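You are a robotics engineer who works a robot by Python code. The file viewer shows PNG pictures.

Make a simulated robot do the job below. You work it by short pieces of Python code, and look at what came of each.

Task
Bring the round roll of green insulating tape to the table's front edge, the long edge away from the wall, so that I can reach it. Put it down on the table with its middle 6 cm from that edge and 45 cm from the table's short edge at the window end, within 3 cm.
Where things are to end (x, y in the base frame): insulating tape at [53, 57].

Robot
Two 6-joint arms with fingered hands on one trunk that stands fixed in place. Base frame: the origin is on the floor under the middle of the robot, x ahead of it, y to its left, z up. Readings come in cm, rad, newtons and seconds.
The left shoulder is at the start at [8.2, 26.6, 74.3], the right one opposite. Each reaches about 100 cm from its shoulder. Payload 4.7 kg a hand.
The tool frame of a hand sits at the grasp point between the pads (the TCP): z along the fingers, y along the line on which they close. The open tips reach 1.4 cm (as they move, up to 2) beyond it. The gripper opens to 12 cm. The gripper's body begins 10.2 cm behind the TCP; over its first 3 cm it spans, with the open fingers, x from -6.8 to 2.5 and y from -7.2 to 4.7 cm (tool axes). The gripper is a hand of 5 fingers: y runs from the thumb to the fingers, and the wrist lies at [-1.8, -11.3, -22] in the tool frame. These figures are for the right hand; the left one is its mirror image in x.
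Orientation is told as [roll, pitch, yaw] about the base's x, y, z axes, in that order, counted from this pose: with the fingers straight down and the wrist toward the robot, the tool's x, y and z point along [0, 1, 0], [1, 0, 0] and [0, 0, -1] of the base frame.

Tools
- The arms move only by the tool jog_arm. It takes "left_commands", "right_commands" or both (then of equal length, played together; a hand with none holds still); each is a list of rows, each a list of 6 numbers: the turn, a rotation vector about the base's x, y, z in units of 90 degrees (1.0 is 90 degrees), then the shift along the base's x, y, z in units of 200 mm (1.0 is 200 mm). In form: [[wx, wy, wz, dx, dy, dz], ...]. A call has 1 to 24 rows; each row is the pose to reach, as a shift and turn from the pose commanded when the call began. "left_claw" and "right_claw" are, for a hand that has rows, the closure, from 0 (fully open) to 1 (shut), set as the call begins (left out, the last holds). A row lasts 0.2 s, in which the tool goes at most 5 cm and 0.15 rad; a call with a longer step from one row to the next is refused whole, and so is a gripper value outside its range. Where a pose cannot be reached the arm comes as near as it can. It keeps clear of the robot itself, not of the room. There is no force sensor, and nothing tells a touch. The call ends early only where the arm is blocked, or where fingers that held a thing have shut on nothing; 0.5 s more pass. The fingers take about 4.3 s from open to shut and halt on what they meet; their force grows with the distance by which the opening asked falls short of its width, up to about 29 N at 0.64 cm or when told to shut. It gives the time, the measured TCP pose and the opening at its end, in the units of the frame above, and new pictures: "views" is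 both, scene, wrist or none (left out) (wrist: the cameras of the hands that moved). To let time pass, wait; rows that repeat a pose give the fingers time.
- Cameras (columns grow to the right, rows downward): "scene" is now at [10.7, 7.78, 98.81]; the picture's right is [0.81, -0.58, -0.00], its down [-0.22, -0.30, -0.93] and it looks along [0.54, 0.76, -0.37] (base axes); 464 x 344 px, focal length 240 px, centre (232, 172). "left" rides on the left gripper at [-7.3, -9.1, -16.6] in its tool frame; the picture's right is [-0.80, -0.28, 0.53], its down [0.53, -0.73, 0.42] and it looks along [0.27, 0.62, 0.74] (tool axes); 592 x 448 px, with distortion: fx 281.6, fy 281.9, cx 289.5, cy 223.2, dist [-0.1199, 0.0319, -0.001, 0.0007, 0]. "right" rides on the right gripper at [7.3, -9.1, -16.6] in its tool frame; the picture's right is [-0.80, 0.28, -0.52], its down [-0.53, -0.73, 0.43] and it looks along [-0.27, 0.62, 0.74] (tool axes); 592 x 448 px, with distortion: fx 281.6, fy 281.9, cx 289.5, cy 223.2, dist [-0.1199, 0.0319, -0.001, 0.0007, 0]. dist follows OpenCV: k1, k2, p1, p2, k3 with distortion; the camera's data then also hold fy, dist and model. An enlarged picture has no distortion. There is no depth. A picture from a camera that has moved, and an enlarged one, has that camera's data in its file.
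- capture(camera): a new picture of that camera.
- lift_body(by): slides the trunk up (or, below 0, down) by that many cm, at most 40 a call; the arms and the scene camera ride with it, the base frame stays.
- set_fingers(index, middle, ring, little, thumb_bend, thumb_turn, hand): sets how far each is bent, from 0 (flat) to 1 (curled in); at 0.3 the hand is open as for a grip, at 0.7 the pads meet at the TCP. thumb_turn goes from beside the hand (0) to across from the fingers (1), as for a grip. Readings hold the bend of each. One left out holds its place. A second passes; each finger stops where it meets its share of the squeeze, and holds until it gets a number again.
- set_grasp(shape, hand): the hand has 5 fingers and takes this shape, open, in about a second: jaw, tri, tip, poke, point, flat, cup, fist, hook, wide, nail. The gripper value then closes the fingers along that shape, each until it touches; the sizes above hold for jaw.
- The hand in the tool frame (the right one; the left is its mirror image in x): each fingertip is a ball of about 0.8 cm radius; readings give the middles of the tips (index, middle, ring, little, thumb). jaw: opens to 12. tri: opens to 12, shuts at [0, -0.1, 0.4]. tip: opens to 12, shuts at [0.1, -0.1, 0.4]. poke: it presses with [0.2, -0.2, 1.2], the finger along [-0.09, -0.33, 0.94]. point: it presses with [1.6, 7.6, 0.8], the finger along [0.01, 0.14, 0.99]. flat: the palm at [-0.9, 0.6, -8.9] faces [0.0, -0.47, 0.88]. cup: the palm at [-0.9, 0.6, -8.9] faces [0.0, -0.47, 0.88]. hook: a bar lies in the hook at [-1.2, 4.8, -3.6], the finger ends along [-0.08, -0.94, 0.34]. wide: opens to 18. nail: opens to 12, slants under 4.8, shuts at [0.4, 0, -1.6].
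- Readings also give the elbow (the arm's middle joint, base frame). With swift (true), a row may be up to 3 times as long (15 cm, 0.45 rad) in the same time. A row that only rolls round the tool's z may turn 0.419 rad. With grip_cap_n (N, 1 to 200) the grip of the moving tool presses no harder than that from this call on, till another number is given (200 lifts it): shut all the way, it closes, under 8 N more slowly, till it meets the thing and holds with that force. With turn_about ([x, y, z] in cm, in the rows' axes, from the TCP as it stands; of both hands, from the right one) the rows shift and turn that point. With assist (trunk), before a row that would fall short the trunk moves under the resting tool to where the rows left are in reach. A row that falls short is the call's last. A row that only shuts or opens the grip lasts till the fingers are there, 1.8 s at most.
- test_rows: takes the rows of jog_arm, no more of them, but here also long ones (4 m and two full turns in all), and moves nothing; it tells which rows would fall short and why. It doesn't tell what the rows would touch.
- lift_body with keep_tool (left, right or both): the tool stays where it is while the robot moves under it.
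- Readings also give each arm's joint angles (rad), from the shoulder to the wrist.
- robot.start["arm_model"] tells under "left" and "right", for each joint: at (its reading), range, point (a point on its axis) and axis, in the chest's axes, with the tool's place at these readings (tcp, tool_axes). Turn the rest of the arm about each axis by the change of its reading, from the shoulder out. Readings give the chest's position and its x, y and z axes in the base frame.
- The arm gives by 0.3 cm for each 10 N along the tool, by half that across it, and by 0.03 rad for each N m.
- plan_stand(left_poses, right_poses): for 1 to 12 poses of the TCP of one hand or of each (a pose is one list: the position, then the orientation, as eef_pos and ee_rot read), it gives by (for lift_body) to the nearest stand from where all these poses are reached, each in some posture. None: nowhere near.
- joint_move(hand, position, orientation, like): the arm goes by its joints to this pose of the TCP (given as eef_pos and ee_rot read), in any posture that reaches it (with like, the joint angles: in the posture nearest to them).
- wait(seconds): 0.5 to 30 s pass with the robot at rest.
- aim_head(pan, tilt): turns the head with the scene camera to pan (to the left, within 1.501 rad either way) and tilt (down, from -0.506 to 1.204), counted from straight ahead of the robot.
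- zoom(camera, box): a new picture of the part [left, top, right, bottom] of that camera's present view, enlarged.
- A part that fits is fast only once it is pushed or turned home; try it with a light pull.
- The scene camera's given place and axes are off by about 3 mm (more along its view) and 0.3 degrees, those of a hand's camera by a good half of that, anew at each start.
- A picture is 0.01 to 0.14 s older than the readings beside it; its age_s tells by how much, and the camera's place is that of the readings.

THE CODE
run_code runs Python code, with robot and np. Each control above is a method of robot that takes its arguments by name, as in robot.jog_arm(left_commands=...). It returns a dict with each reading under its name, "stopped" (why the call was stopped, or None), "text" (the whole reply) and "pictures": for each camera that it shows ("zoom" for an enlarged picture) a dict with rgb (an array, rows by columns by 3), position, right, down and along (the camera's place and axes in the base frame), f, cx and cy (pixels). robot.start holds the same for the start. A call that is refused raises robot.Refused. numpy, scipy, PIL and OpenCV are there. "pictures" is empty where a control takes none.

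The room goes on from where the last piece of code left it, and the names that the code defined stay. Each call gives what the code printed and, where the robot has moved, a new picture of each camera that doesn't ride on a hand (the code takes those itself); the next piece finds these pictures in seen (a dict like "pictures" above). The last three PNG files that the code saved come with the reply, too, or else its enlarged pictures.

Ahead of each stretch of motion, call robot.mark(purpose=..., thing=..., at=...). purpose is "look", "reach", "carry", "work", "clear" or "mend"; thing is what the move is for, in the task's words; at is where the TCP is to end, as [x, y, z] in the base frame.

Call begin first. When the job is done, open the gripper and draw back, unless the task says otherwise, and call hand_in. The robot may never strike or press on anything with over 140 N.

Request:
begin()

```text
The code runs in /workdir/runs/start0.
time_s: 0.0
left_eef_pos: [38.93, 44.34, 94.08]
left_ee_rot: [-0.002, 0.0, 0.0]
left_gripper_width: 11.95
left_shape: jaw
left_bend: [0.3, 0.3, 0.3, 0.3, 0.3, 0.97]
left_fingertips: [[-0.67, 6.79, 0.32], [1.44, 6.8, 0.53], [3.4, 6.86, -0.02], [5.08, 6.68, -2.18], [0.01, -6.9, 0.27]]
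left_joint angles: [0.599, 2.391, 0.0, 1.887, 2.286, -1.288, 0.405]
left_elbow: [-0.94, 56.04, 103.3]
right_eef_pos: [70.93, 2.71, 102.18]
right_ee_rot: [-0.003, 0.001, 0.0]
right_gripper_width: 11.97
right_shape: jaw
right_bend: [0.3, 0.3, 0.3, 0.3, 0.3, 0.97]
right_fingertips: [[0.75, 6.78, 0.31], [-1.36, 6.75, 0.46], [-3.29, 6.9, 0.0], [-5.13, 6.73, -2.18], [-0.02, -6.86, 0.28]]
right_joint angles: [2.117, 0.141, 0.0, 0.606, 0.239, -2.005, 0.449]
right_elbow: [43.01, -11.84, 98.59]
trunk travel left (down, up): [-21.6, 72.4]
chest position: [0.17, 0.22, 73.82]
chest axes: [[1.0, 0.0, -0.0032], [0.0, 1.0, -0.0022], [0.0032, 0.0022, 1.0]]
head pan, tilt: [0.951, 0.377]
at 0 s; pictures: scene
```

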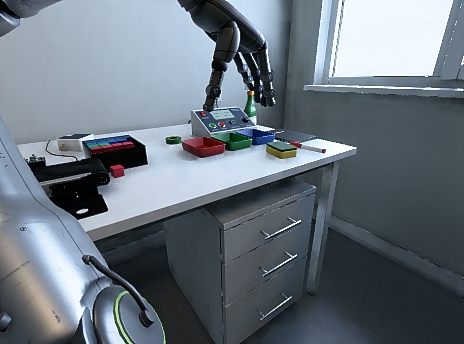

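```python
from PIL import Image
import json
print({k:v for k,v in robot.start.items() if k not in('pictures','text')})
p=robot.start['pictures']['scene']
print({k:v for k,v in p.items() if k!='rgb'})
def sv(p,n,s=1):
    im=Image.fromarray(np.asarray(p['rgb']).astype('uint8'))
    if s!=1: im=im.resize((int(im.width*s),int(im.height*s)),Image.LANCZOS)
    im.save(n)
z1=robot.zoom(camera='scene',box=[0,60,380,340]); 
print({k:(v if k!='rgb' else v.shape) for k,v in z1['pictures']['zoom'].items()})
sv(z1['pictures']['zoom'],'a.png',2)
z2=robot.zoom(camera='scene',box=[135,110,215,170]); sv(z2['pictures']['zoom'],'b.png',2)
l=robot.capture(camera='left'); sv(l['pictures']['left'],'c.png',1.5)
print({k:v for k,v in l['pictures']['left'].items() if k!='rgb'})
```

```text
{'stopped': None, 'time_s': 0.0, 'left_eef_pos': [38.93, 44.34, 94.08], 'left_ee_rot': [-0.002, 0.0, 0.0], 'left_gripper_width': 11.95, 'left_shape': 'jaw', 'left_bend': [0.3, 0.3, 0.3, 0.3, 0.3, 0.97], 'left_fingertips': [[-0.67, 6.79, 0.32], [1.44, 6.8, 0.53], [3.4, 6.86, -0.02], [5.08, 6.68, -2.18], [0.01, -6.9, 0.27]], 'left_joint angles': [0.599, 2.391, 0.0, 1.887, 2.286, -1.288, 0.405], 'left_elbow': [-0.94, 56.04, 103.3], 'right_eef_pos': [70.93, 2.71, 102.18], 'right_ee_rot': [-0.003, 0.001, 0.0], 'right_gripper_width': 11.97, 'right_shape': 'jaw', 'right_bend': [0.3, 0.3, 0.3, 0.3, 0.3, 0.97], 'right_fingertips': [[0.75, 6.78, 0.31], [-1.36, 6.75, 0.46], [-3.29, 6.9, 0.0], [-5.13, 6.73, -2.18], [-0.02, -6.86, 0.28]], 'right_joint angles': [2.117, 0.141, 0.0, 0.606, 0.239, -2.005, 0.449], 'right_elbow': [43.01, -11.84, 98.59], 'trunk travel left (down, up)': [-21.6, 72.4], 'chest position': [0.17, 0.22, 73.82], 'chest axes': [[1.0, 0.0, -0.0032], [0.0, 1.0, -0.0022], [0.0032, 0.0022, 1.0]], 'head pan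, tilt': [0.951, 0.377], 'arm_model': {'left': {'at': [0.59917, 2.3904, 0.0, 1.88722, 2.28603, -1.28788, 0.40492], 'range': [[-1.15192, 2.96706], [-0.40143, 2.56563], [0.0, 0.0], [0.03491, 2.51327], [-2.86234, 2.86234], [-2.00713, 2.00713], [-3.00197, 3.00197]], 'point': [[6.77, 18.96, 0.1], [8.02, 26.4, 0.49], [4.41, 35.45, 8.8], [-1.35, 56.03, 29.95], [7.7, 54.07, 35.75], [27.01, 45.66, 42.67], [30.34, 45.68, 38.3]], 'axis': [[0.0009, -0.9547, -0.2976], [0.8241, -0.1679, 0.541], [0.0, 0.0, 0.0], [0.4912, 0.6875, -0.5349], [-0.871, 0.3794, -0.3122], [-0.3133, -0.9183, -0.2419], [-0.6065, -0.0025, 0.7951]], 'slides': [False, False, False, False, False, False, False], 'tcp': [38.48, 43.95, 20.7], 'tool_axes': [[0.0, 1.0, 0.0032], [1.0, 0.0, 0.0059], [0.0059, 0.0032, -1.0]]}, 'right': {'at': [2.11691, 0.14102, 0.0, 0.60633, 0.23876, -2.00556, 0.44907], 'range': [[-1.15192, 2.96706], [-0.40143, 2.56563], [0.0, 0.0], [0.03491, 2.51327], [-2.86234, 2.86234], [-2.00713, 2.00713], [-3.00197, 3.00197]], 'point': [[6.77, -19.29, 0.01], [8.66, -25.85, 3.24], [19.45, -21.99, 8.96], [42.94, -12.15, 24.95], [50.0, -8.18, 32.28], [58.75, 0.48, 50.71], [62.09, 0.5, 46.34]], 'axis': [[-0.0009, -0.956, 0.2934], [0.522, -0.2507, -0.8153], [0.0, 0.0, 0.0], [0.1341, -0.9198, 0.3687], [0.3948, 0.3909, 0.8315], [0.3453, -0.9018, 0.26], [0.606, 0.0027, -0.7955]], 'slides': [False, False, False, False, False, False, False], 'tcp': [70.21, 2.34, 28.75], 'tool_axes': [[0.0001, 1.0, 0.0034], [1.0, -0.0001, 0.0052], [0.0052, 0.0034, -1.0]]}}}
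{'position': array([10.7 ,  7.78, 98.81]), 'right': array([ 0.8146, -0.5801, -0.0013]), 'down': array([-0.2166, -0.3021, -0.9283]), 'along': array([ 0.5381,  0.7564, -0.3718]), 'f': 240.1, 'cx': 232.0, 'cy': 172.0, 'age_s': 0.039}
{'position': array([10.7 ,  7.78, 98.81]), 'right': array([ 0.8146, -0.5801, -0.0013]), 'down': array([-0.2166, -0.3021, -0.9283]), 'along': array([ 0.5381,  0.7564, -0.3718]), 'f': 293.2, 'cx': 283.3, 'cy': 137.8, 'age_s': 0.039, 'rgb': (344, 464, 3)}
{'position': array([ 29.99,  37.12, 110.72]), 'right': array([-0.2792, -0.8049, -0.5236]), 'down': array([-0.7322,  0.5313, -0.4262]), 'along': array([ 0.6212,  0.2643, -0.7377]), 'f': 281.6, 'cx': 289.5, 'cy': 223.2, 'fy': 281.9, 'dist': array([-0.1199,  0.0319, -0.001 ,  0.0007,  0.    ]), 'model': 'radial', 'age_s': 0.019}
at 0 s; pictures: a.png, b.png, c.png
```

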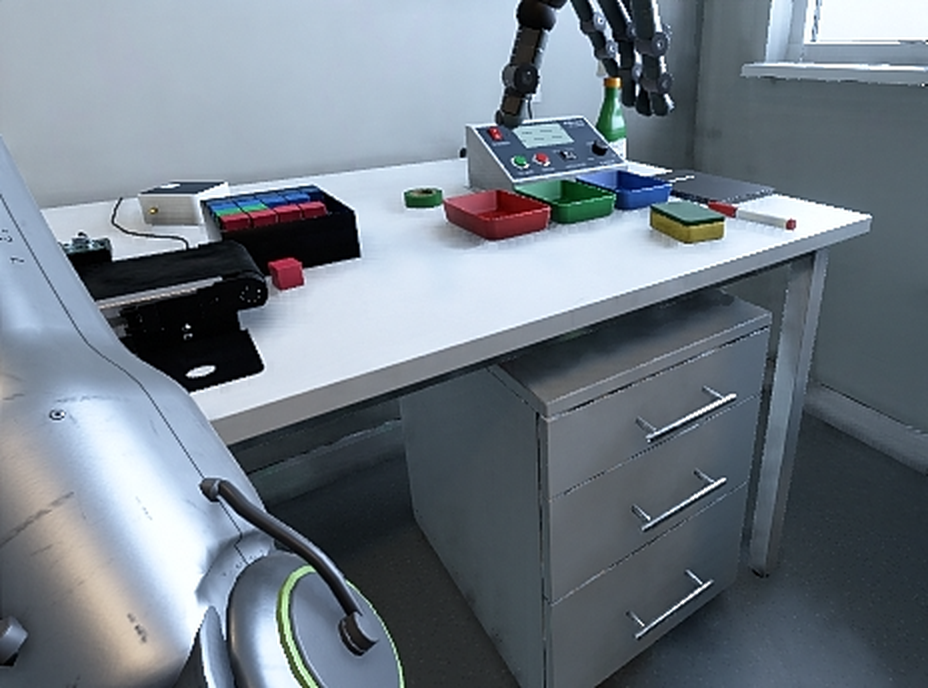

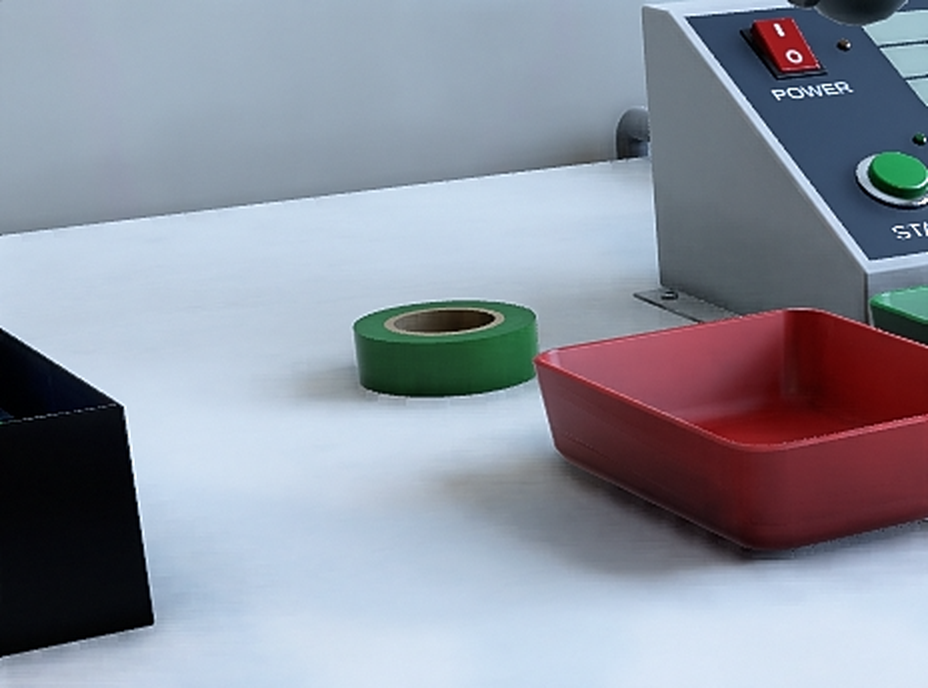

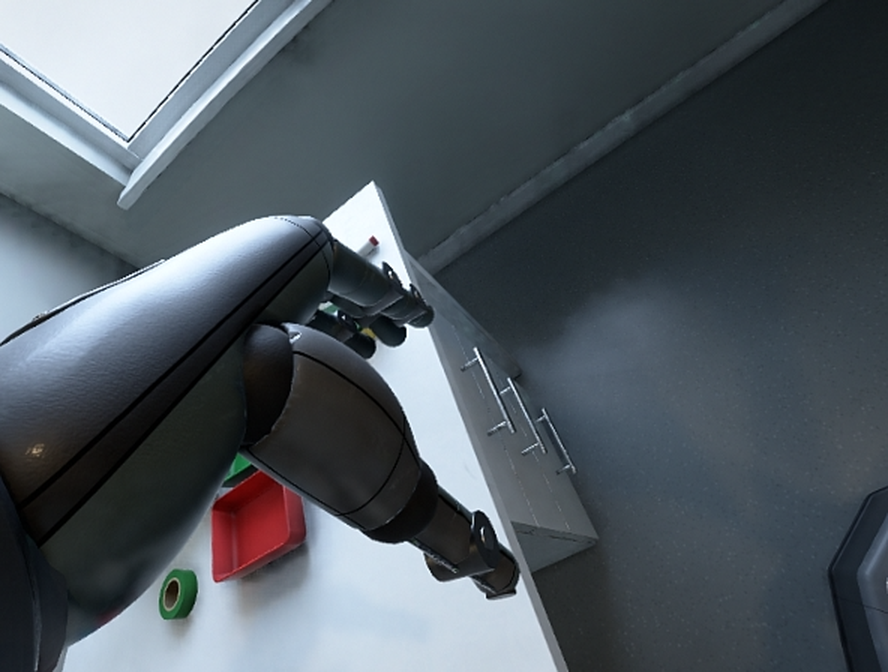

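```python
def ray(p,u,v):
    d=np.array(p['along'])+np.array(p['right'])*(u-p['cx'])/p['f']+np.array(p['down'])*(v-p['cy'])/p.get('fy',p['f'])
    return np.array(p['position'],float),d/np.linalg.norm(d)
def onz(p,u,v,z):
    o,d=ray(p,u,v); return o+d*(z-o[2])/d[2]
def tri(*rs):
    A=np.zeros((3,3));b=np.zeros(3)
    for o,d in rs:
        M=np.eye(3)-np.outer(d,d);A+=M;b+=M@o
    x=np.linalg.solve(A,b)
    return x,[np.linalg.norm(np.cross(x-o,d)) for o,d in rs]
def proj(p,X):
    d=np.array(X,float)-p['position']; z=d@p['along']
    return np.array([p['cx']+p['f']*(d@p['right'])/z,p['cy']+p.get('fy',p['f'])*(d@p['down'])/z])
Z2=z2['pictures']['zoom']
zl=robot.zoom(camera='left',box=[70,300,230,420])['pictures']['zoom']; sv(zl,'a.png',2)
print({k:(v if k!='rgb' else v.shape) for k,v in zl.items()})
zl2=robot.zoom(camera='left',box=[200,100,320,190])['pictures']['zoom']; sv(zl2,'b.png',2)
zs2=robot.zoom(camera='scene',box=[255,115,375,205])['pictures']['zoom']; sv(zs2,'c.png',2)
```

```text
{'position': array([ 29.99,  37.12, 110.72]), 'right': array([-0.2792, -0.8049, -0.5236]), 'down': array([-0.7322,  0.5313, -0.4262]), 'along': array([ 0.6212,  0.2643, -0.7377]), 'f': 888.9, 'cx': 780.0, 'cy': -246.2, 'age_s': 0.019, 'rgb': (450, 592, 3)}
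at 0 s; pictures: a.png, b.png, c.png
```

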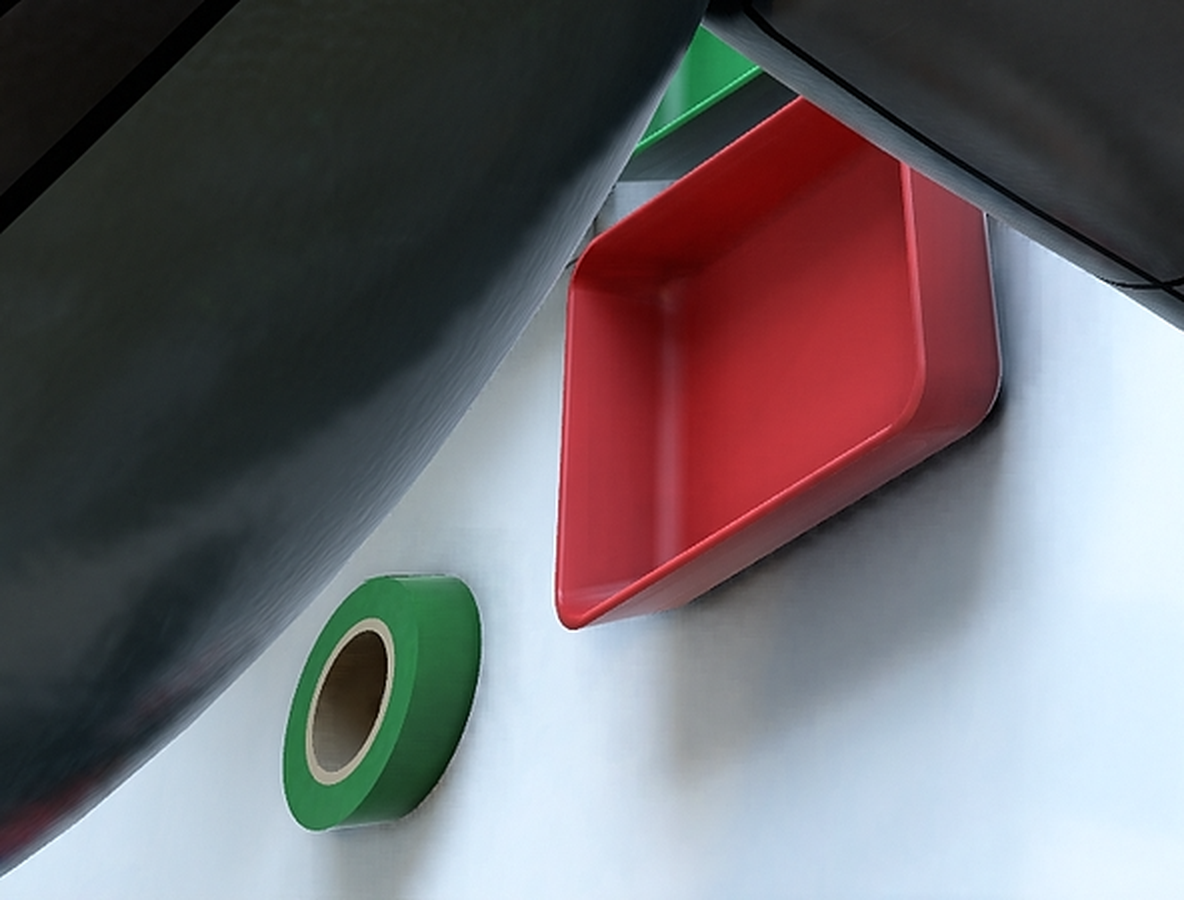

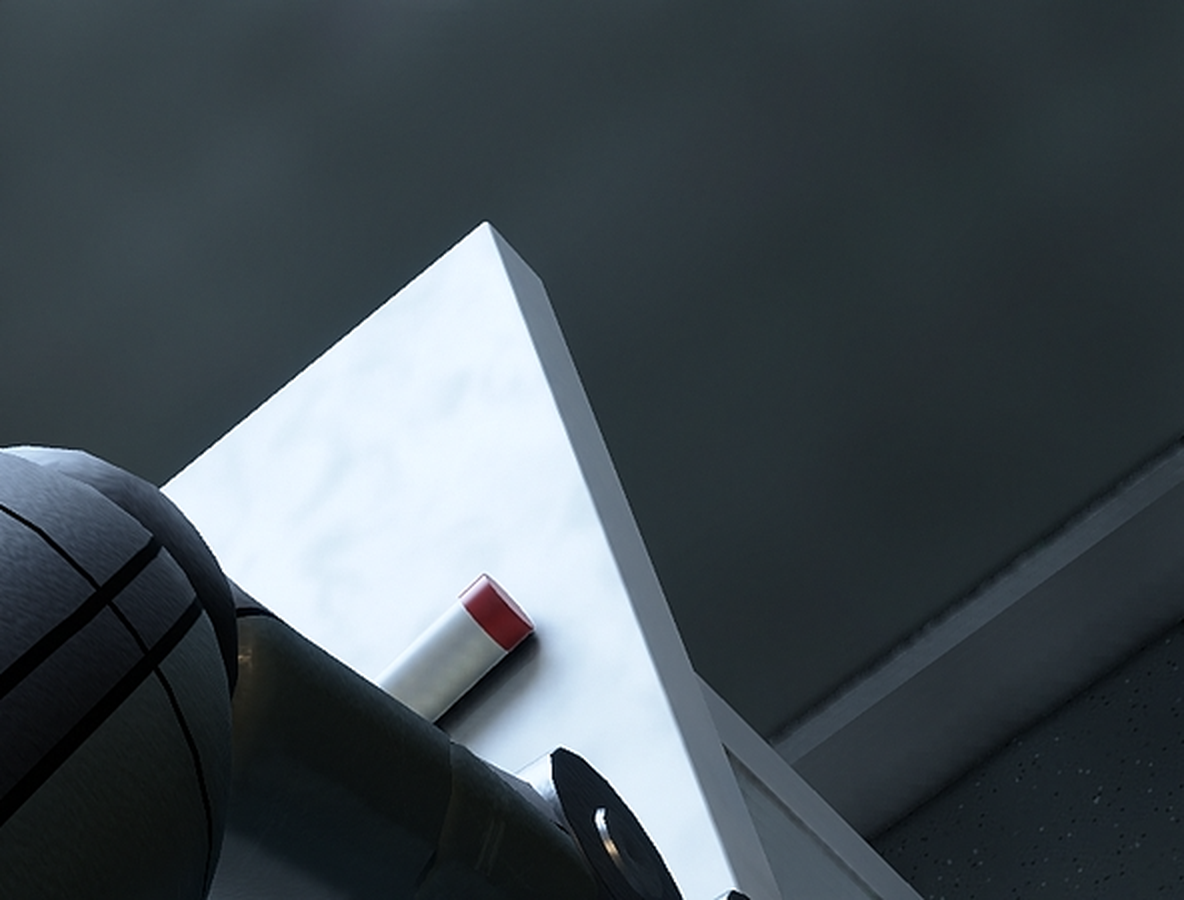

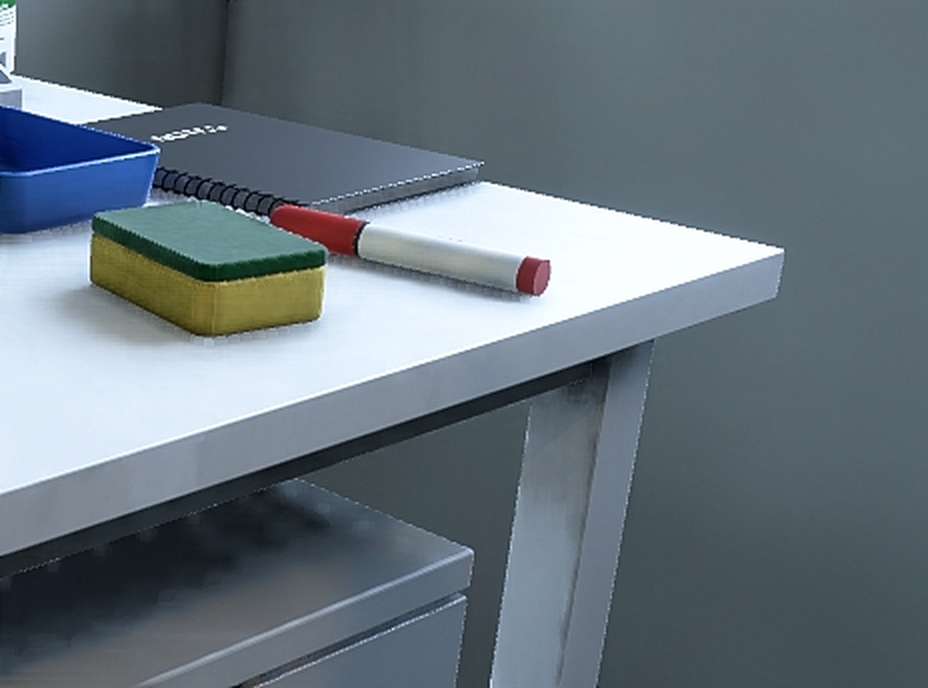

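```python
print('tape top',tri(ray(Z2,444.5/2,321/2),ray(zl,350/2,701/2)))
print('corner',tri(ray(zs2,783/2,249/2),ray(zl2,486/2,222/2)))
print('pen end',tri(ray(zs2,541/2,276/2),ray(zl2,510/2,600/2)))
print('bin corner',tri(ray(Z2,537/2,360/2),ray(zl,568/2,624/2)))
Z1=z1['pictures']['zoom']
for z in (73,74,75,76):
    print(z,[onz(Z1,u/2,v/2,z).round(1) for u,v in [(871,214),(215,421),(540,319)]])
```

```text
tape top (array([46.75386738, 99.07760283, 75.44611406]), [np.float64(0.19130405618632823), np.float64(0.19130405618634674)])
corner (array([97.70906405, 50.7349015 , 74.24375862]), [np.float64(0.041388873721233385), np.float64(0.04138887372125498)])
pen end (array([81.83849031, 53.15141374, 75.13033631]), [np.float64(0.10675347453440277), np.float64(0.10675347453441762)])
bin corner (array([44.90000703, 86.95601628, 76.88326424]), [np.float64(0.18895296878968462), np.float64(0.18895296878967288)])
73 [array([103. ,  53.5,  73. ]), array([10.5, 52. , 73. ]), array([39.1, 52.3, 73. ])]
74 [array([99.5, 51.7, 74. ]), array([10.5, 50.3, 74. ]), array([38. , 50.6, 74. ])]
75 [array([95.9, 50. , 75. ]), array([10.5, 48.5, 75. ]), array([36.9, 48.9, 75. ])]
76 [array([92.3, 48.2, 76. ]), array([10.5, 46.8, 76. ]), array([35.8, 47.2, 76. ])]
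at 0 s; pictures: none, as the robot has not moved
```

```python
import cv2
print('tape',[onz(Z2,u/2,v/2,75.5).round(1) for u,v in [(353,326),(539,316),(445,301),(445,342)]])
print('tape l',[onz(zl,u/2,v/2,75.5).round(1) for u,v in [(385,577),(312,830),(283,760),(417,640)]])
print('bin',[onz(Z2,u/2,v/2,76.9).round(1) for u,v in [(537,360),(745,447),(800,310)]])
print('bin l',[onz(zl,u/2,v/2,76.9).round(1) for u,v in [(568,624),(915,412),(577,262)]])
print('box',[onz(Z2,u/2,v/2,73.7).round(1) for u,v in [(153,623),(0,655)]])
print('ctrl',[onz(Z2,u/2,v/2,73.7).round(1) for u,v in [(635,294),(661,287),(700,318)]])
print('back',[onz(Z2,u/2,v/2,73.7).round(1) for u,v in [(0,235),(615,160)]])
# top-down rectification
def rect(p,z,x0,x1,y0,y1,s=8):
    xs=np.arange(x0,x1,1/s);ys=np.arange(y1,y0,-1/s)
    X,Y=np.meshgrid(xs,ys);P=np.stack([X,Y,np.full_like(X,z)],-1)-p['position']
    zz=P@p['along'];u=p['cx']+p['f']*(P@p['right'])/zz;v=p['cy']+p['f']*(P@p['down'])/zz
    im=cv2.remap(np.asarray(p['rgb']).astype('uint8'),u.astype('float32'),v.astype('float32'),cv2.INTER_CUBIC)
    for x in range(int(x0),int(x1),10): cv2.line(im,(int((x-x0)*s),0),(int((x-x0)*s),im.shape[0]),(255,150,0),1);cv2.putText(im,str(x),(int((x-x0)*s),12),0,.4,(255,0,0))
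    for y in range(int(y0),int(y1),10): cv2.line(im,(0,int((y1-y)*s)),(im.shape[1],int((y1-y)*s)),(255,150,0),1);cv2.putText(im,str(y),(0,int((y1-y)*s)),0,.4,(255,0,0))
    return im
zz=robot.zoom(camera='scene',box=[40,90,240,240])['pictures']['zoom']; sv(zz,'a.png',2)
Image.fromarray(rect(zz,73.8,0,80,40,130)).save('b.png')
r=robot.capture(camera='right'); sv(r['pictures']['right'],'c.png',1.5)
for yaw in (0,0.4,0.8,1.2,1.57,2):
    try:
        print(yaw,robot.plan_stand(left_poses=[[46.7,99,75.5,0,0,yaw],[46.7,99,85,0,0,yaw],[53,57,75.5,0,0,yaw]])['text'])
    except Exception as e: print(e)
```

```text
tape [array([ 43.7, 100.4,  75.5]), array([49.6, 97.9, 75.5]), array([ 47.8, 102. ,  75.5]), array([45.4, 96.3, 75.5])]
tape l [array([49.8, 97.8, 75.5]), array([44. , 99.9, 75.5]), array([ 46.3, 101.9,  75.5]), array([47.5, 95.8, 75.5])]
bin [array([44.8, 87.2, 76.9]), array([45.5, 74.8, 76.9]), array([54.8, 88.2, 76.9])]
bin l [array([45. , 86.8, 76.9]), array([45.5, 73.7, 76.9]), array([55. , 87.4, 76.9])]
box [array([29.8, 79. , 73.7]), array([25.8, 78.9, 73.7])]
ctrl [array([ 57.2, 106. ,  73.7]), array([ 58.6, 106.5,  73.7]), array([ 57.5, 101. ,  73.7])]
back [array([ 39.9, 132.2,  73.7]), array([ 69.2, 132.5,  73.7])]
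0 by: None
0.4 by: None
0.8 by: None
1.2 by: None
1.57 by: None
2 by: None
at 0 s; pictures: scene, a.png, b.png, c.png
```

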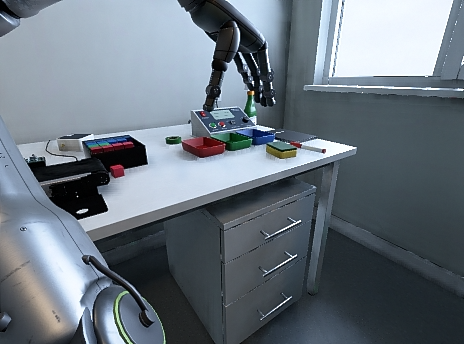

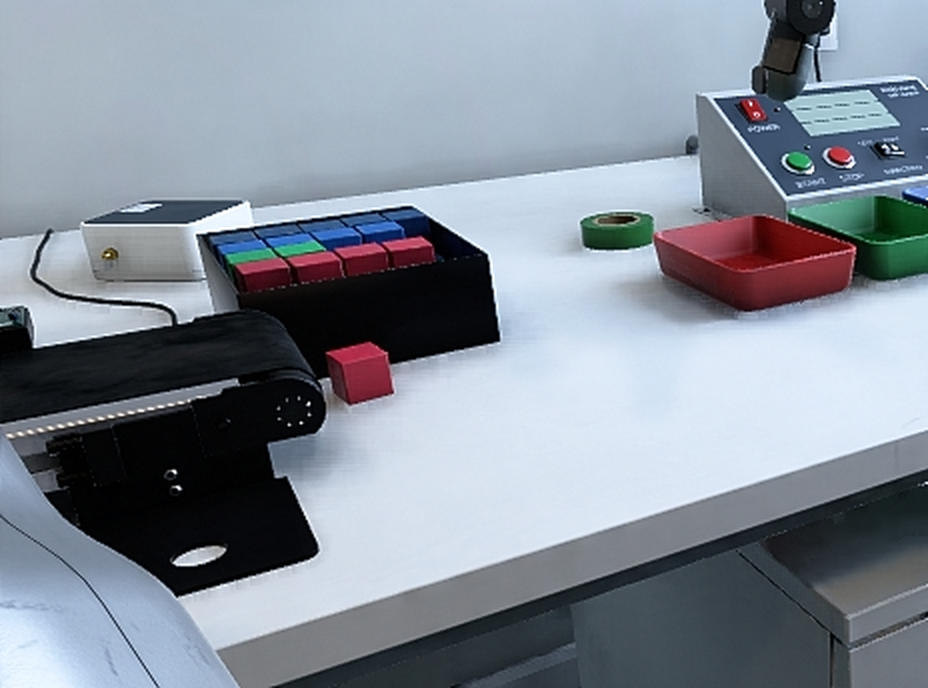

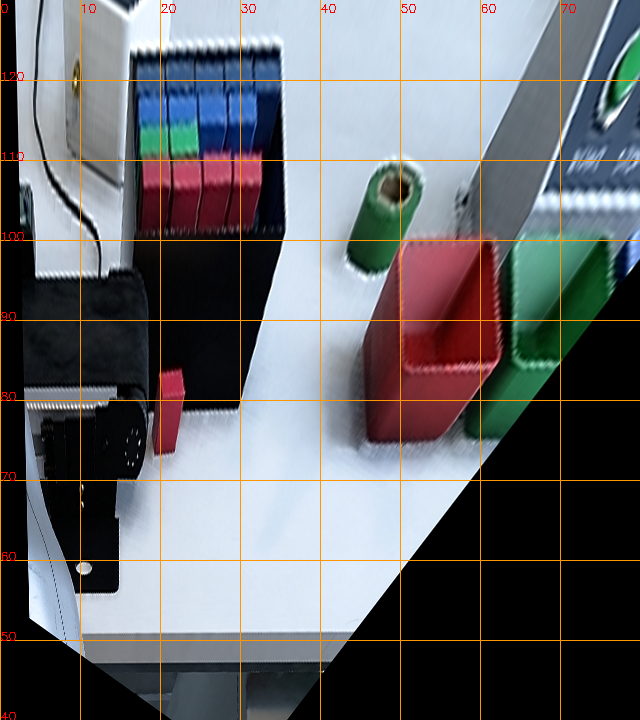

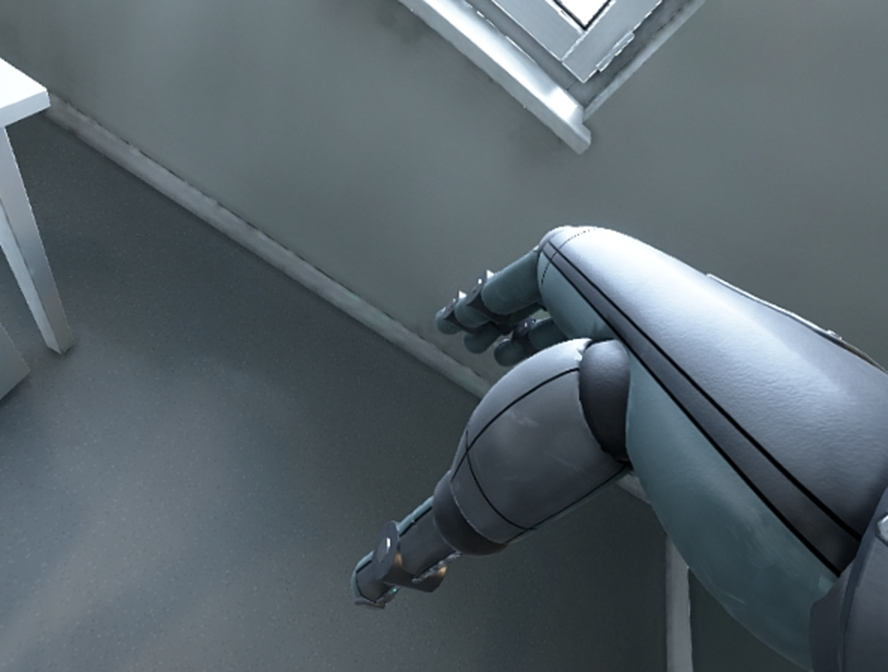

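```python
from scipy.spatial.transform import Rotation as R
from scipy.optimize import least_squares
M=robot.start['arm_model']['left']
q0=np.array(M['at']);rng=np.array(M['range']);PT=np.array(M['point']);AX=np.array(M['axis'])
C0=np.array(robot.start['chest position']);CA=np.array(robot.start['chest axes']).T
R0=np.array([[0,1,0],[1,0,0],[0,0,-1.]]).T
idx=[0,1,3,4,5,6]
def fk(q,lift=0,full=False):
    Rm=np.eye(3);t=np.zeros(3);pts=[]
    for i in range(7):
        pts.append(Rm@PT[i]+t)
        if i==2: continue
        Ri=R.from_rotvec(AX[i]/np.linalg.norm(AX[i])*(q[i]-q0[i])).as_matrix()
        t=t+Rm@(PT[i]-Ri@PT[i]);Rm=Rm@Ri
    p=CA@(Rm@np.array(M['tcp'])+t)+C0+[0,0,lift]
    Rt=CA@Rm@np.array(M['tool_axes']).T
    if full: return p,Rt,[CA@x+C0+[0,0,lift] for x in pts]
    return p,Rt
print(fk(q0,0,True))
def ik(p,Rt,lift,qi):
    def f(x):
        q=np.zeros(7);q[idx]=x;pp,RR=fk(q,lift)
        return np.r_[pp-p,30*R.from_matrix(RR@Rt.T).as_rotvec()]
    s=least_squares(f,np.clip(qi[idx],rng[idx,0]+1e-4,rng[idx,1]-1e-4),bounds=(rng[idx,0],rng[idx,1]),max_nfev=60)
    q=np.zeros(7);q[idx]=s.x
    return q,np.linalg.norm(s.fun)
def rpy2R(r): return R.from_euler('xyz',r).as_matrix()@R0
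def R2rpy(Rt): return R.from_matrix(Rt@R0.T).as_euler('xyz')
for yaw in (0.6,0.9,1.2,1.5):
  for pos in ([46.7,99,75.5],[53,57,75.5]):
    print(yaw,pos,[robot.plan_stand(left_poses=[pos+[0,pit,yaw]])['text'] for pit in (0,-0.1,-0.2,-0.3,-0.5)])
```

```text
(array([38.71624 , 44.21554 , 94.300174]), array([[ 1.02400000e-05,  1.00001888e+00,  2.70000000e-03],
       [ 1.00000704e+00,  1.29800000e-05,  1.00000000e-03],
       [ 1.00000000e-03,  2.70000000e-03, -1.00002592e+00]]), [array([ 6.94032 , 19.18022 , 73.856624]), array([ 8.191568, 26.621078, 74.226256]), array([ 4.60816 , 35.68936 , 82.527898]), array([ -1.08416 ,  56.31589 , 103.651054]), array([  7.9844  ,  54.36865 , 109.426406]), array([ 27.316544,  45.973874, 116.303116]), array([ 30.63256 ,  45.98426 , 111.922416])])
0.6 [46.7, 99, 75.5] ['by: None', 'by: 20.0', 'by: 20.0', 'by: 20.0', 'by: 20.0']
0.6 [53, 57, 75.5] ['by: 0.0', 'by: 0.0', 'by: 0.0', 'by: 0.0', 'by: -10.0']
0.9 [46.7, 99, 75.5] ['by: 20.0', 'by: 20.0', 'by: 20.0', 'by: 20.0', 'by: 20.0']
0.9 [53, 57, 75.5] ['by: 0.0', 'by: 0.0', 'by: 0.0', 'by: 0.0', 'by: 0.0']
1.2 [46.7, 99, 75.5] ['by: 20.0', 'by: 20.0', 'by: 20.0', 'by: 10.0', 'by: 20.0']
1.2 [53, 57, 75.5] ['by: 40.0', 'by: 40.0', 'by: 40.0', 'by: 40.0', 'by: 30.0']
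1.5 [46.7, 99, 75.5] ['by: 20.0', 'by: 20.0', 'by: 20.0', 'by: 10.0', 'by: 10.0']
1.5 [53, 57, 75.5] ['by: 50.0', 'by: 50.0', 'by: 50.0', 'by: 50.0', 'by: 40.0']
at 0 s; pictures: scene
```

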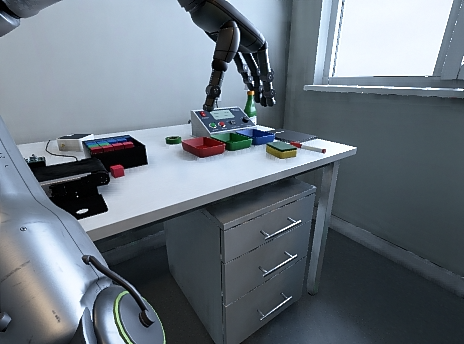

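```python
from scipy.spatial.transform import Slerp
def follow(q,lift,wps,n=8,verbose=False):
    p,Rt=fk(q,lift);out=[]
    for (p2,R2) in wps:
        p2=np.array(p2,float);rv=R.from_matrix(R2@Rt.T).as_rotvec();worst=0;dq=0;ez=1e9
        for s in np.linspace(0,1,n+1)[1:]:
            qn,e=ik(p+(p2-p)*s,R.from_rotvec(rv*s).as_matrix()@Rt,lift,q);worst=max(worst,e);dq=max(dq,abs(qn-q).max());q=qn
            ez=min(ez,fk(q,lift,True)[2][3][2])
        p,Rt=p2,R2
        out.append((round(worst,2),round(dq,2),q.round(2),fk(q,lift,True)[2][3].round(0),round(ez)))
    return out
for lift in (20,28,35):
  for yaw,pit in ((1.1,0),(1.1,-0.15),(0.8,-0.15),(1.3,-0.15)):
    Rg=rpy2R([0,pit,yaw]);Rp=rpy2R([0,pit,0.6])
    print(lift,yaw,pit)
    for o in follow(q0,lift,[([46.7,99,86],Rg),([46.7,99,75.3],Rg),([46.7,98,84],Rg),([53,57,84],Rp),([53,57,75.3],Rp)]): print('   ',*o)
```

```text
20 1.1 0
    5.7 0.65 [ 0.55  1.55  0.    0.8   0.95 -1.36  0.4 ] [18. 68. 97.] 97
    0.0 0.05 [ 0.3   1.49  0.    0.89  1.03 -1.18  0.53] [15. 69. 92.] 92
    0.0 0.02 [ 0.42  1.57  0.    0.89  1.03 -1.32  0.49] [16. 69. 96.] 93
    1.32 0.32 [-0.27  2.33  0.    2.03  1.4  -0.74  1.43] [ 15.  58. 122.] 99
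    0.0 0.08 [-0.57  2.44  0.    2.07  1.01 -0.53  1.88] [ 21.  56. 122.] 122
20 1.1 -0.15
    6.8 0.47 [ 0.18  1.68  0.    1.03  1.11 -1.13  0.67] [12. 69. 99.] 99
    0.0 0.03 [ 0.05  1.57  0.    1.09  1.02 -0.99  0.79] [11. 69. 94.] 94
    0.0 0.02 [ 0.07  1.71  0.    1.1   1.15 -1.07  0.76] [ 11.  69. 100.] 95
    3.01 0.35 [-0.22  2.24  0.    2.16  1.08 -0.85  1.66] [ 13.  61. 119.] 108
    0.0 0.08 [-0.58  2.42  0.    2.18  0.64 -0.69  2.21] [ 21.  57. 121.] 120
20 0.8 -0.15
    7.28 0.47 [ 0.07  1.73  0.    0.94  1.49 -0.94  0.24] [ 11.  69. 101.] 101
    0.0 0.03 [-0.04  1.61  0.    1.01  1.4  -0.79  0.32] [10. 69. 95.] 95
    0.0 0.02 [-0.09  1.78  0.    1.02  1.57 -0.83  0.31] [ 10.  69. 102.] 96
    4.06 0.32 [-0.22  2.24  0.    2.16  1.08 -0.85  1.66] [ 13.  61. 119.] 108
    0.0 0.08 [-0.58  2.42  0.    2.18  0.64 -0.69  2.21] [ 21.  57. 121.] 120
20 1.3 -0.15
    6.3 0.48 [ 0.33  1.6   0.    1.04  0.86 -1.32  0.83] [14. 69. 97.] 97
    0.0 0.03 [ 0.16  1.51  0.    1.1   0.82 -1.18  0.97] [13. 69. 92.] 92
    0.0 0.02 [ 0.24  1.62  0.    1.11  0.9  -1.29  0.92] [13. 69. 97.] 93
    2.16 0.33 [-0.22  2.24  0.    2.16  1.08 -0.85  1.66] [ 13.  61. 119.] 102
    0.0 0.08 [-0.58  2.42  0.    2.18  0.64 -0.69  2.21] [ 21.  57. 121.] 120
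28 1.1 0
    6.99 0.64 [ 0.34  1.52  0.    0.88  1.03 -1.22  0.51] [ 16.  69. 102.] 102
    0.0 0.02 [ 0.23  1.4   0.    0.88  0.98 -1.08  0.56] [15. 68. 96.] 96
    0.0 0.02 [ 0.25  1.52  0.    0.95  1.05 -1.19  0.58] [ 14.  69. 101.] 97
    0.14 0.24 [-0.55  2.43  0.    2.07  1.05 -0.55  1.83] [ 20.  56. 130.] 104
    0.63 0.1 [-0.85  2.57  0.    2.05  0.45 -0.46  2.51] [ 28.  53. 127.] 127
28 1.1 -0.15
    8.06 0.47 [ 0.06  1.61  0.    1.09  1.06 -1.02  0.77] [ 11.  69. 104.] 104
    0.0 0.02 [ 0.05  1.44  0.    1.07  0.89 -0.93  0.81] [11. 69. 97.] 97
    0.0 0.02 [ 0.    1.61  0.    1.14  1.04 -0.99  0.84] [ 10.  69. 103.] 97
    1.4 0.35 [-0.55  2.4   0.    2.18  0.68 -0.69  2.15] [ 20.  57. 129.] 108
    0.75 0.08 [-0.89  2.57  0.    2.14  0.21 -0.69  2.73] [ 28.  53. 126.] 126
28 0.8 -0.15
    8.59 0.47 [-0.03  1.65  0.    1.    1.44 -0.82  0.31] [ 10.  69. 105.] 105
    0.0 0.02 [-0.01  1.47  0.    0.99  1.27 -0.74  0.33] [10. 69. 98.] 98
    0.0 0.02 [-0.1   1.65  0.    1.06  1.42 -0.77  0.38] [  9.  69. 105.] 99
    2.45 0.34 [-0.55  2.4   0.    2.18  0.68 -0.69  2.15] [ 20.  57. 129.] 113
    0.75 0.08 [-0.89  2.57  0.    2.14  0.21 -0.69  2.73] [ 28.  53. 126.] 126
28 1.3 -0.15
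    7.52 0.49 [ 0.19  1.55  0.    1.09  0.85 -1.21  0.94] [ 13.  69. 102.] 102
    0.0 0.02 [ 0.13  1.4   0.    1.08  0.71 -1.11  1.  ] [13. 69. 95.] 95
    0.0 0.02 [ 0.13  1.54  0.    1.15  0.84 -1.2   1.01] [ 12.  69. 101.] 96
    0.57 0.22 [-0.55  2.4   0.    2.18  0.68 -0.69  2.15] [ 20.  57. 129.] 105
    0.75 0.08 [-0.89  2.57  0.    2.14  0.21 -0.69  2.73] [ 28.  53. 126.] 126
35 1.1 0
    7.82 0.47 [ 0.25  1.45  0.    0.89  1.01 -1.12  0.55] [ 15.  69. 105.] 105
    0.0 0.02 [ 0.23  1.3   0.    0.81  0.91 -0.98  0.54] [16. 67. 99.] 99
    0.0 0.02 [ 0.2   1.44  0.    0.95  1.   -1.1   0.61] [ 14.  69. 104.] 99
    0.0 0.24 [ 0.18  1.26  0.    2.11  0.8  -1.61  1.09] [15. 67. 97.] 97
    0.0 0.03 [ 0.1   1.06  0.    2.06  0.6  -1.55  0.99] [13. 64. 88.] 88
35 1.1 -0.15
    8.86 0.54 [ 0.04  1.51  0.    1.09  0.95 -0.96  0.81] [ 11.  69. 106.] 106
    0.0 0.02 [ 0.07  1.32  0.    1.01  0.78 -0.87  0.8 ] [12. 68. 99.] 99
    0.0 0.02 [ 0.01  1.49  0.    1.13  0.92 -0.95  0.86] [ 10.  69. 105.] 99
    0.0 0.2 [ 0.11  1.25  0.    2.21  0.63 -1.55  1.16] [13. 67. 96.] 96
    0.0 0.03 [ 0.03  1.03  0.    2.14  0.42 -1.48  1.03] [11. 63. 87.] 87
35 0.8 -0.15
    9.44 0.54 [-0.03  1.54  0.    1.01  1.32 -0.76  0.33] [ 10.  69. 107.] 107
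    0.0 0.02 [ 0.03  1.35  0.    0.92  1.18 -0.68  0.28] [ 11.  68. 100.] 100
    0.0 0.02 [-0.07  1.52  0.    1.06  1.28 -0.73  0.4 ] [  9.  69. 107.] 100
    0.0 0.27 [ 0.11  1.25  0.    2.21  0.63 -1.55  1.16] [13. 67. 96.] 96
    0.0 0.03 [ 0.03  1.03  0.    2.14  0.42 -1.48  1.03] [11. 63. 87.] 87
35 1.3 -0.15
    8.28 0.5 [ 0.14  1.45  0.    1.09  0.77 -1.14  0.99] [ 13.  69. 104.] 104
    0.0 0.02 [ 0.14  1.28  0.    1.01  0.61 -1.03  1.01] [14. 67. 97.] 97
    0.0 0.02 [ 0.11  1.43  0.    1.14  0.74 -1.14  1.04] [ 12.  69. 103.] 98
    0.0 0.21 [ 0.11  1.25  0.    2.21  0.63 -1.55  1.16] [13. 67. 96.] 96
    0.0 0.03 [ 0.03  1.03  0.    2.14  0.42 -1.48  1.03] [11. 63. 87.] 87
at 0 s; pictures: none, as the robot has not moved
```

```python
def jac(q):
    p,Rt=fk(q);J=[]
    for i in idx:
        qq=q.copy();qq[i]+=1e-5;p2,R2=fk(qq);J.append(np.r_[(p2-p)/30,R.from_matrix(R2@Rt.T).as_rotvec()]/1e-5)
    return np.array(J).T
def sing(q):
    J=jac(q);return round(np.sign(np.linalg.det(J))*np.linalg.svd(J)[1][-1],3)
print('keep tool')
q=q0.copy();p,Rt=fk(q0)
for L in range(0,41,4):
    q,e=ik(p,Rt,L,q);print(L,round(e,2),q.round(2),sing(q),fk(q,L,True)[2][3].round(0))
print('joint interp')
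L=38
qg,e=ik(np.array([46.7,99,84]),rpy2R([0,0,1.15]),L,np.array([ 0.25,1.45,0,0.89,1.01,-1.12,0.55]));print(e,qg)
for s in np.linspace(0,1,11):
    q=q0+(qg-q0)*s;p,Rt,pts=fk(q,L,True);print(p.round(1),R2rpy(Rt).round(2),sing(q),pts[3].round(0))
```

```text
keep tool
0 0.0 [ 0.6   2.39  0.    1.89  2.29 -1.29  0.4 ] -0.251 [ -1.  56. 104.]
4 0.0 [ 0.7   2.23  0.    2.01  2.13 -1.35  0.56] -0.161 [  1.  61. 103.]
8 0.4 [ 0.91  1.92  0.    2.12  1.94 -1.63  0.77] -0.0 [ 9. 66. 99.]
12 1.92 [ 0.83  1.92  0.    2.2   1.9  -1.57  0.82] -0.0 [  9.  66. 103.]
16 3.13 [ 0.74  1.92  0.    2.28  1.84 -1.5   0.87] -0.0 [  9.  66. 107.]
20 4.0 [ 0.64  1.92  0.    2.36  1.76 -1.43  0.93] 0.0 [ 10.  66. 110.]
24 4.51 [ 0.51  1.92  0.    2.44  1.65 -1.34  1.01] -0.0 [ 10.  66. 114.]
28 4.64 [ 0.37  1.92  0.    2.51  1.52 -1.26  1.08] 0.0 [ 10.  67. 118.]
32 4.51 [ 0.19  1.93  0.    2.51  1.39 -1.13  1.11] -0.004 [ 10.  67. 122.]
36 4.17 [ 0.    1.94  0.    2.51  1.23 -1.    1.15] -0.009 [ 10.  66. 125.]
40 3.44 [-0.19  1.96  0.    2.51  1.03 -0.87  1.25] -0.013 [ 10.  66. 129.]
joint interp
3.318049489027889e-14 [ 0.24111835  1.37650895  0.          0.8776196   0.92362305 -1.08568075
  0.62125376]
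[ 38.7  44.2 132.3] [ 0. -0.  0.] -0.251 [ -1.  56. 142.]
[ 43.2  49.4 132.8] [-0.04 -0.08  0.08] -0.204 [  2.  59. 139.]
[ 47.3  55.2 132.2] [-0.08 -0.15  0.17] -0.152 [  4.  62. 137.]
[ 50.9  61.5 130.5] [-0.12 -0.19  0.29] -0.096 [  7.  64. 134.]
[ 53.6  68.1 127.4] [-0.17 -0.21  0.41] -0.037 [  9.  65. 130.]
[ 55.5  74.8 122.9] [-0.19 -0.2   0.54] 0.025 [ 11.  67. 126.]
[ 56.3  81.2 117.1] [-0.2  -0.18  0.67] 0.086 [ 12.  68. 122.]
[ 55.9  87.1 110. ] [-0.19 -0.14  0.8 ] 0.141 [ 14.  69. 118.]
[ 54.1  92.2 102. ] [-0.15 -0.1   0.93] 0.186 [ 14.  69. 114.]
[51.1 96.3 93.2] [-0.09 -0.05  1.04] 0.213 [ 15.  69. 109.]
[46.7 99.  84. ] [0.   0.   1.15] 0.221 [ 15.  68. 105.]
at 0 s; pictures: none, as the robot has not moved
```

```python
for L in (32,36,40):
    qg,e=ik(np.array([46.7,99,75.7]),rpy2R([0,0,1.15]),L,np.array([ 0.25,1.45,0,0.89,1.01,-1.12,0.55]));print('L',L,round(e,2),qg.round(2),fk(qg,L,True)[2][3].round(0))
    for yaw in (-0.2,0,0.2,0.4,0.6,0.9):
        Rg=rpy2R([0,0,1.15]);Rp=rpy2R([0,0,yaw])
        o=follow(qg,L,[([46.7,98,83],Rg),([53,57,81],Rp),([53,57,75.7],Rp)])
        print('   ',yaw,[x[0] for x in o],sing(o[1][2]),sing(o[2][2]),*o[2][2:])
print('conveyor top',[onz(zz,u/2,v/2,z).round(1) for u,v in [(280,372),(262,312),(320,420)] for z in (78,80,82)])
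```

```text
L 32 0.0 [ 0.24  1.34  0.    0.86  0.9  -1.06  0.62] [16. 68. 98.]
    -0.2 [np.float64(0.0), np.float64(0.0), np.float64(0.0)] 0.241 0.311 [ 0.01  1.33  0.    1.9   1.26 -1.01  0.14] [10. 68. 96.] 96
    0 [np.float64(0.0), np.float64(0.0), np.float64(0.0)] 0.237 0.305 [ 0.01  1.32  0.    1.96  1.08 -1.08  0.44] [10. 68. 95.] 95
    0.2 [np.float64(0.0), np.float64(0.0), np.float64(0.0)] 0.242 0.304 [ 0.03  1.28  0.    2.02  0.92 -1.21  0.69] [11. 68. 94.] 94
    0.4 [np.float64(0.0), np.float64(0.0), np.float64(0.0)] 0.257 0.311 [ 0.07  1.21  0.    2.06  0.79 -1.38  0.88] [12. 67. 91.] 91
    0.6 [np.float64(0.0), np.float64(0.0), np.float64(0.0)] 0.27 0.312 [ 0.13  1.14  0.    2.09  0.67 -1.58  1.03] [14. 65. 89.] 89
    0.9 [np.float64(0.0), np.float64(0.0), np.float64(0.0)] 0.286 0.317 [ 0.22  1.01  0.    2.09  0.51 -1.86  1.2 ] [18. 62. 85.] 85
L 36 0.0 [ 0.24  1.29  0.    0.81  0.86 -1.    0.61] [16. 67. 99.]
    -0.2 [np.float64(0.0), np.float64(0.0), np.float64(0.0)] 0.292 0.351 [-0.    1.23  0.    1.87  1.19 -1.02  0.09] [10. 67. 96.] 96
    0 [np.float64(0.0), np.float64(0.0), np.float64(0.0)] 0.291 0.355 [-0.01  1.21  0.    1.93  1.   -1.08  0.38] [10. 67. 95.] 95
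    0.2 [np.float64(0.0), np.float64(0.0), np.float64(0.0)] 0.29 0.351 [ 0.01  1.17  0.    1.99  0.84 -1.2   0.63] [11. 66. 93.] 93
    0.4 [np.float64(0.0), np.float64(0.0), np.float64(0.0)] 0.294 0.347 [ 0.05  1.12  0.    2.03  0.7  -1.36  0.83] [12. 65. 91.] 91
    0.6 [np.float64(0.0), np.float64(0.0), np.float64(0.0)] 0.3 0.345 [ 0.09  1.05  0.    2.06  0.58 -1.54  0.98] [13. 64. 89.] 89
    0.9 [np.float64(0.0), np.float64(0.0), np.float64(0.0)] 0.307 0.344 [ 0.17  0.93  0.    2.06  0.41 -1.8   1.16] [16. 61. 85.] 85
L 40 0.0 [ 0.26  1.23  0.    0.74  0.82 -0.94  0.58] [ 17.  66. 101.]
    -0.2 [np.float64(0.0), np.float64(0.0), np.float64(0.0)] 0.343 0.358 [-0.01  1.14  0.    1.83  1.13 -1.02  0.03] [10. 66. 96.] 96
    0 [np.float64(0.0), np.float64(0.0), np.float64(0.0)] 0.337 0.378 [-0.02  1.12  0.    1.89  0.94 -1.08  0.32] [10. 65. 95.] 95
    0.2 [np.float64(0.0), np.float64(0.0), np.float64(0.0)] 0.334 0.385 [-0.01  1.08  0.    1.95  0.77 -1.19  0.57] [10. 64. 94.] 94
    0.4 [np.float64(0.0), np.float64(0.0), np.float64(0.0)] 0.335 0.384 [ 0.02  1.02  0.    1.99  0.63 -1.33  0.77] [11. 63. 92.] 92
    0.6 [np.float64(0.0), np.float64(0.0), np.float64(0.0)] 0.334 0.381 [ 0.06  0.96  0.    2.01  0.5  -1.49  0.93] [12. 62. 90.] 90
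    0.9 [np.float64(0.0), np.float64(0.0), np.float64(0.0)] 0.334 0.371 [ 0.13  0.86  0.    2.02  0.33 -1.74  1.12] [15. 59. 87.] 87
conveyor top [array([15.8, 68.7, 78. ]), array([15.3, 62.9, 80. ]), array([14.8, 57. , 82. ]), array([16.6, 80.2, 78. ]), array([16. , 73.2, 80. ]), array([15.4, 66.3, 82. ]), array([16.4, 60.9, 78. ]), array([15.8, 55.8, 80. ]), array([15.3, 50.7, 82. ])]
at 0 s; pictures: none, as the robot has not moved
```

```python
robot.mark(purpose='reach',thing='green insulating tape',at=[46.7,99,75.8])
r=robot.lift_body(by=35);print(r['text'])
Z3=robot.capture(camera='scene')['pictures']['scene']
u,v=proj(Z3,[46.7,99,75]);print(u,v)
Z4=robot.zoom(camera='scene',box=[int(u-39),int(v-29),int(u+39),int(v+29)])['pictures']['zoom'];sv(Z4,'a.png',2)
Z5=robot.zoom(camera='scene',box=[100,160,380,344])['pictures']['zoom'];sv(Z5,'b.png',2)
```

```text
time_s: 4.7
left_eef_pos: [39.16, 44.37, 129.06]
left_ee_rot: [-0.002, 0.001, 0.0]
left_gripper_width: 11.95
left_shape: jaw
left_bend: [0.3, 0.3, 0.3, 0.3, 0.3, 0.97]
left_fingertips: [[-0.67, 6.79, 0.32], [1.44, 6.8, 0.53], [3.4, 6.86, -0.02], [5.08, 6.68, -2.18], [0.01, -6.9, 0.27]]
left_joint angles: [0.604, 2.386, 0.0, 1.894, 2.283, -1.29, 0.414]
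left_elbow: [-1.09, 56.12, 138.51]
right_eef_pos: [70.91, 2.82, 137.09]
right_ee_rot: [-0.003, 0.001, 0.0]
right_gripper_width: 11.97
right_shape: jaw
right_bend: [0.3, 0.3, 0.3, 0.3, 0.3, 0.97]
right_fingertips: [[0.75, 6.78, 0.31], [-1.36, 6.75, 0.46], [-3.29, 6.9, 0.0], [-5.13, 6.73, -2.18], [-0.02, -6.86, 0.28]]
right_joint angles: [2.112, 0.14, 0.0, 0.616, 0.237, -2.011, 0.45]
right_elbow: [43.76, -11.99, 133.88]
trunk travel left (down, up): [-56.6, 37.4]
chest position: [0.31, 0.31, 108.98]
chest axes: [[1.0, 0.0, -0.003], [0.0, 1.0, -0.0022], [0.003, 0.0022, 1.0]]
head pan, tilt: [0.951, 0.377]
180.66035278433782 214.23257493696553
at 5 s; pictures: scene, a.png, b.png
```

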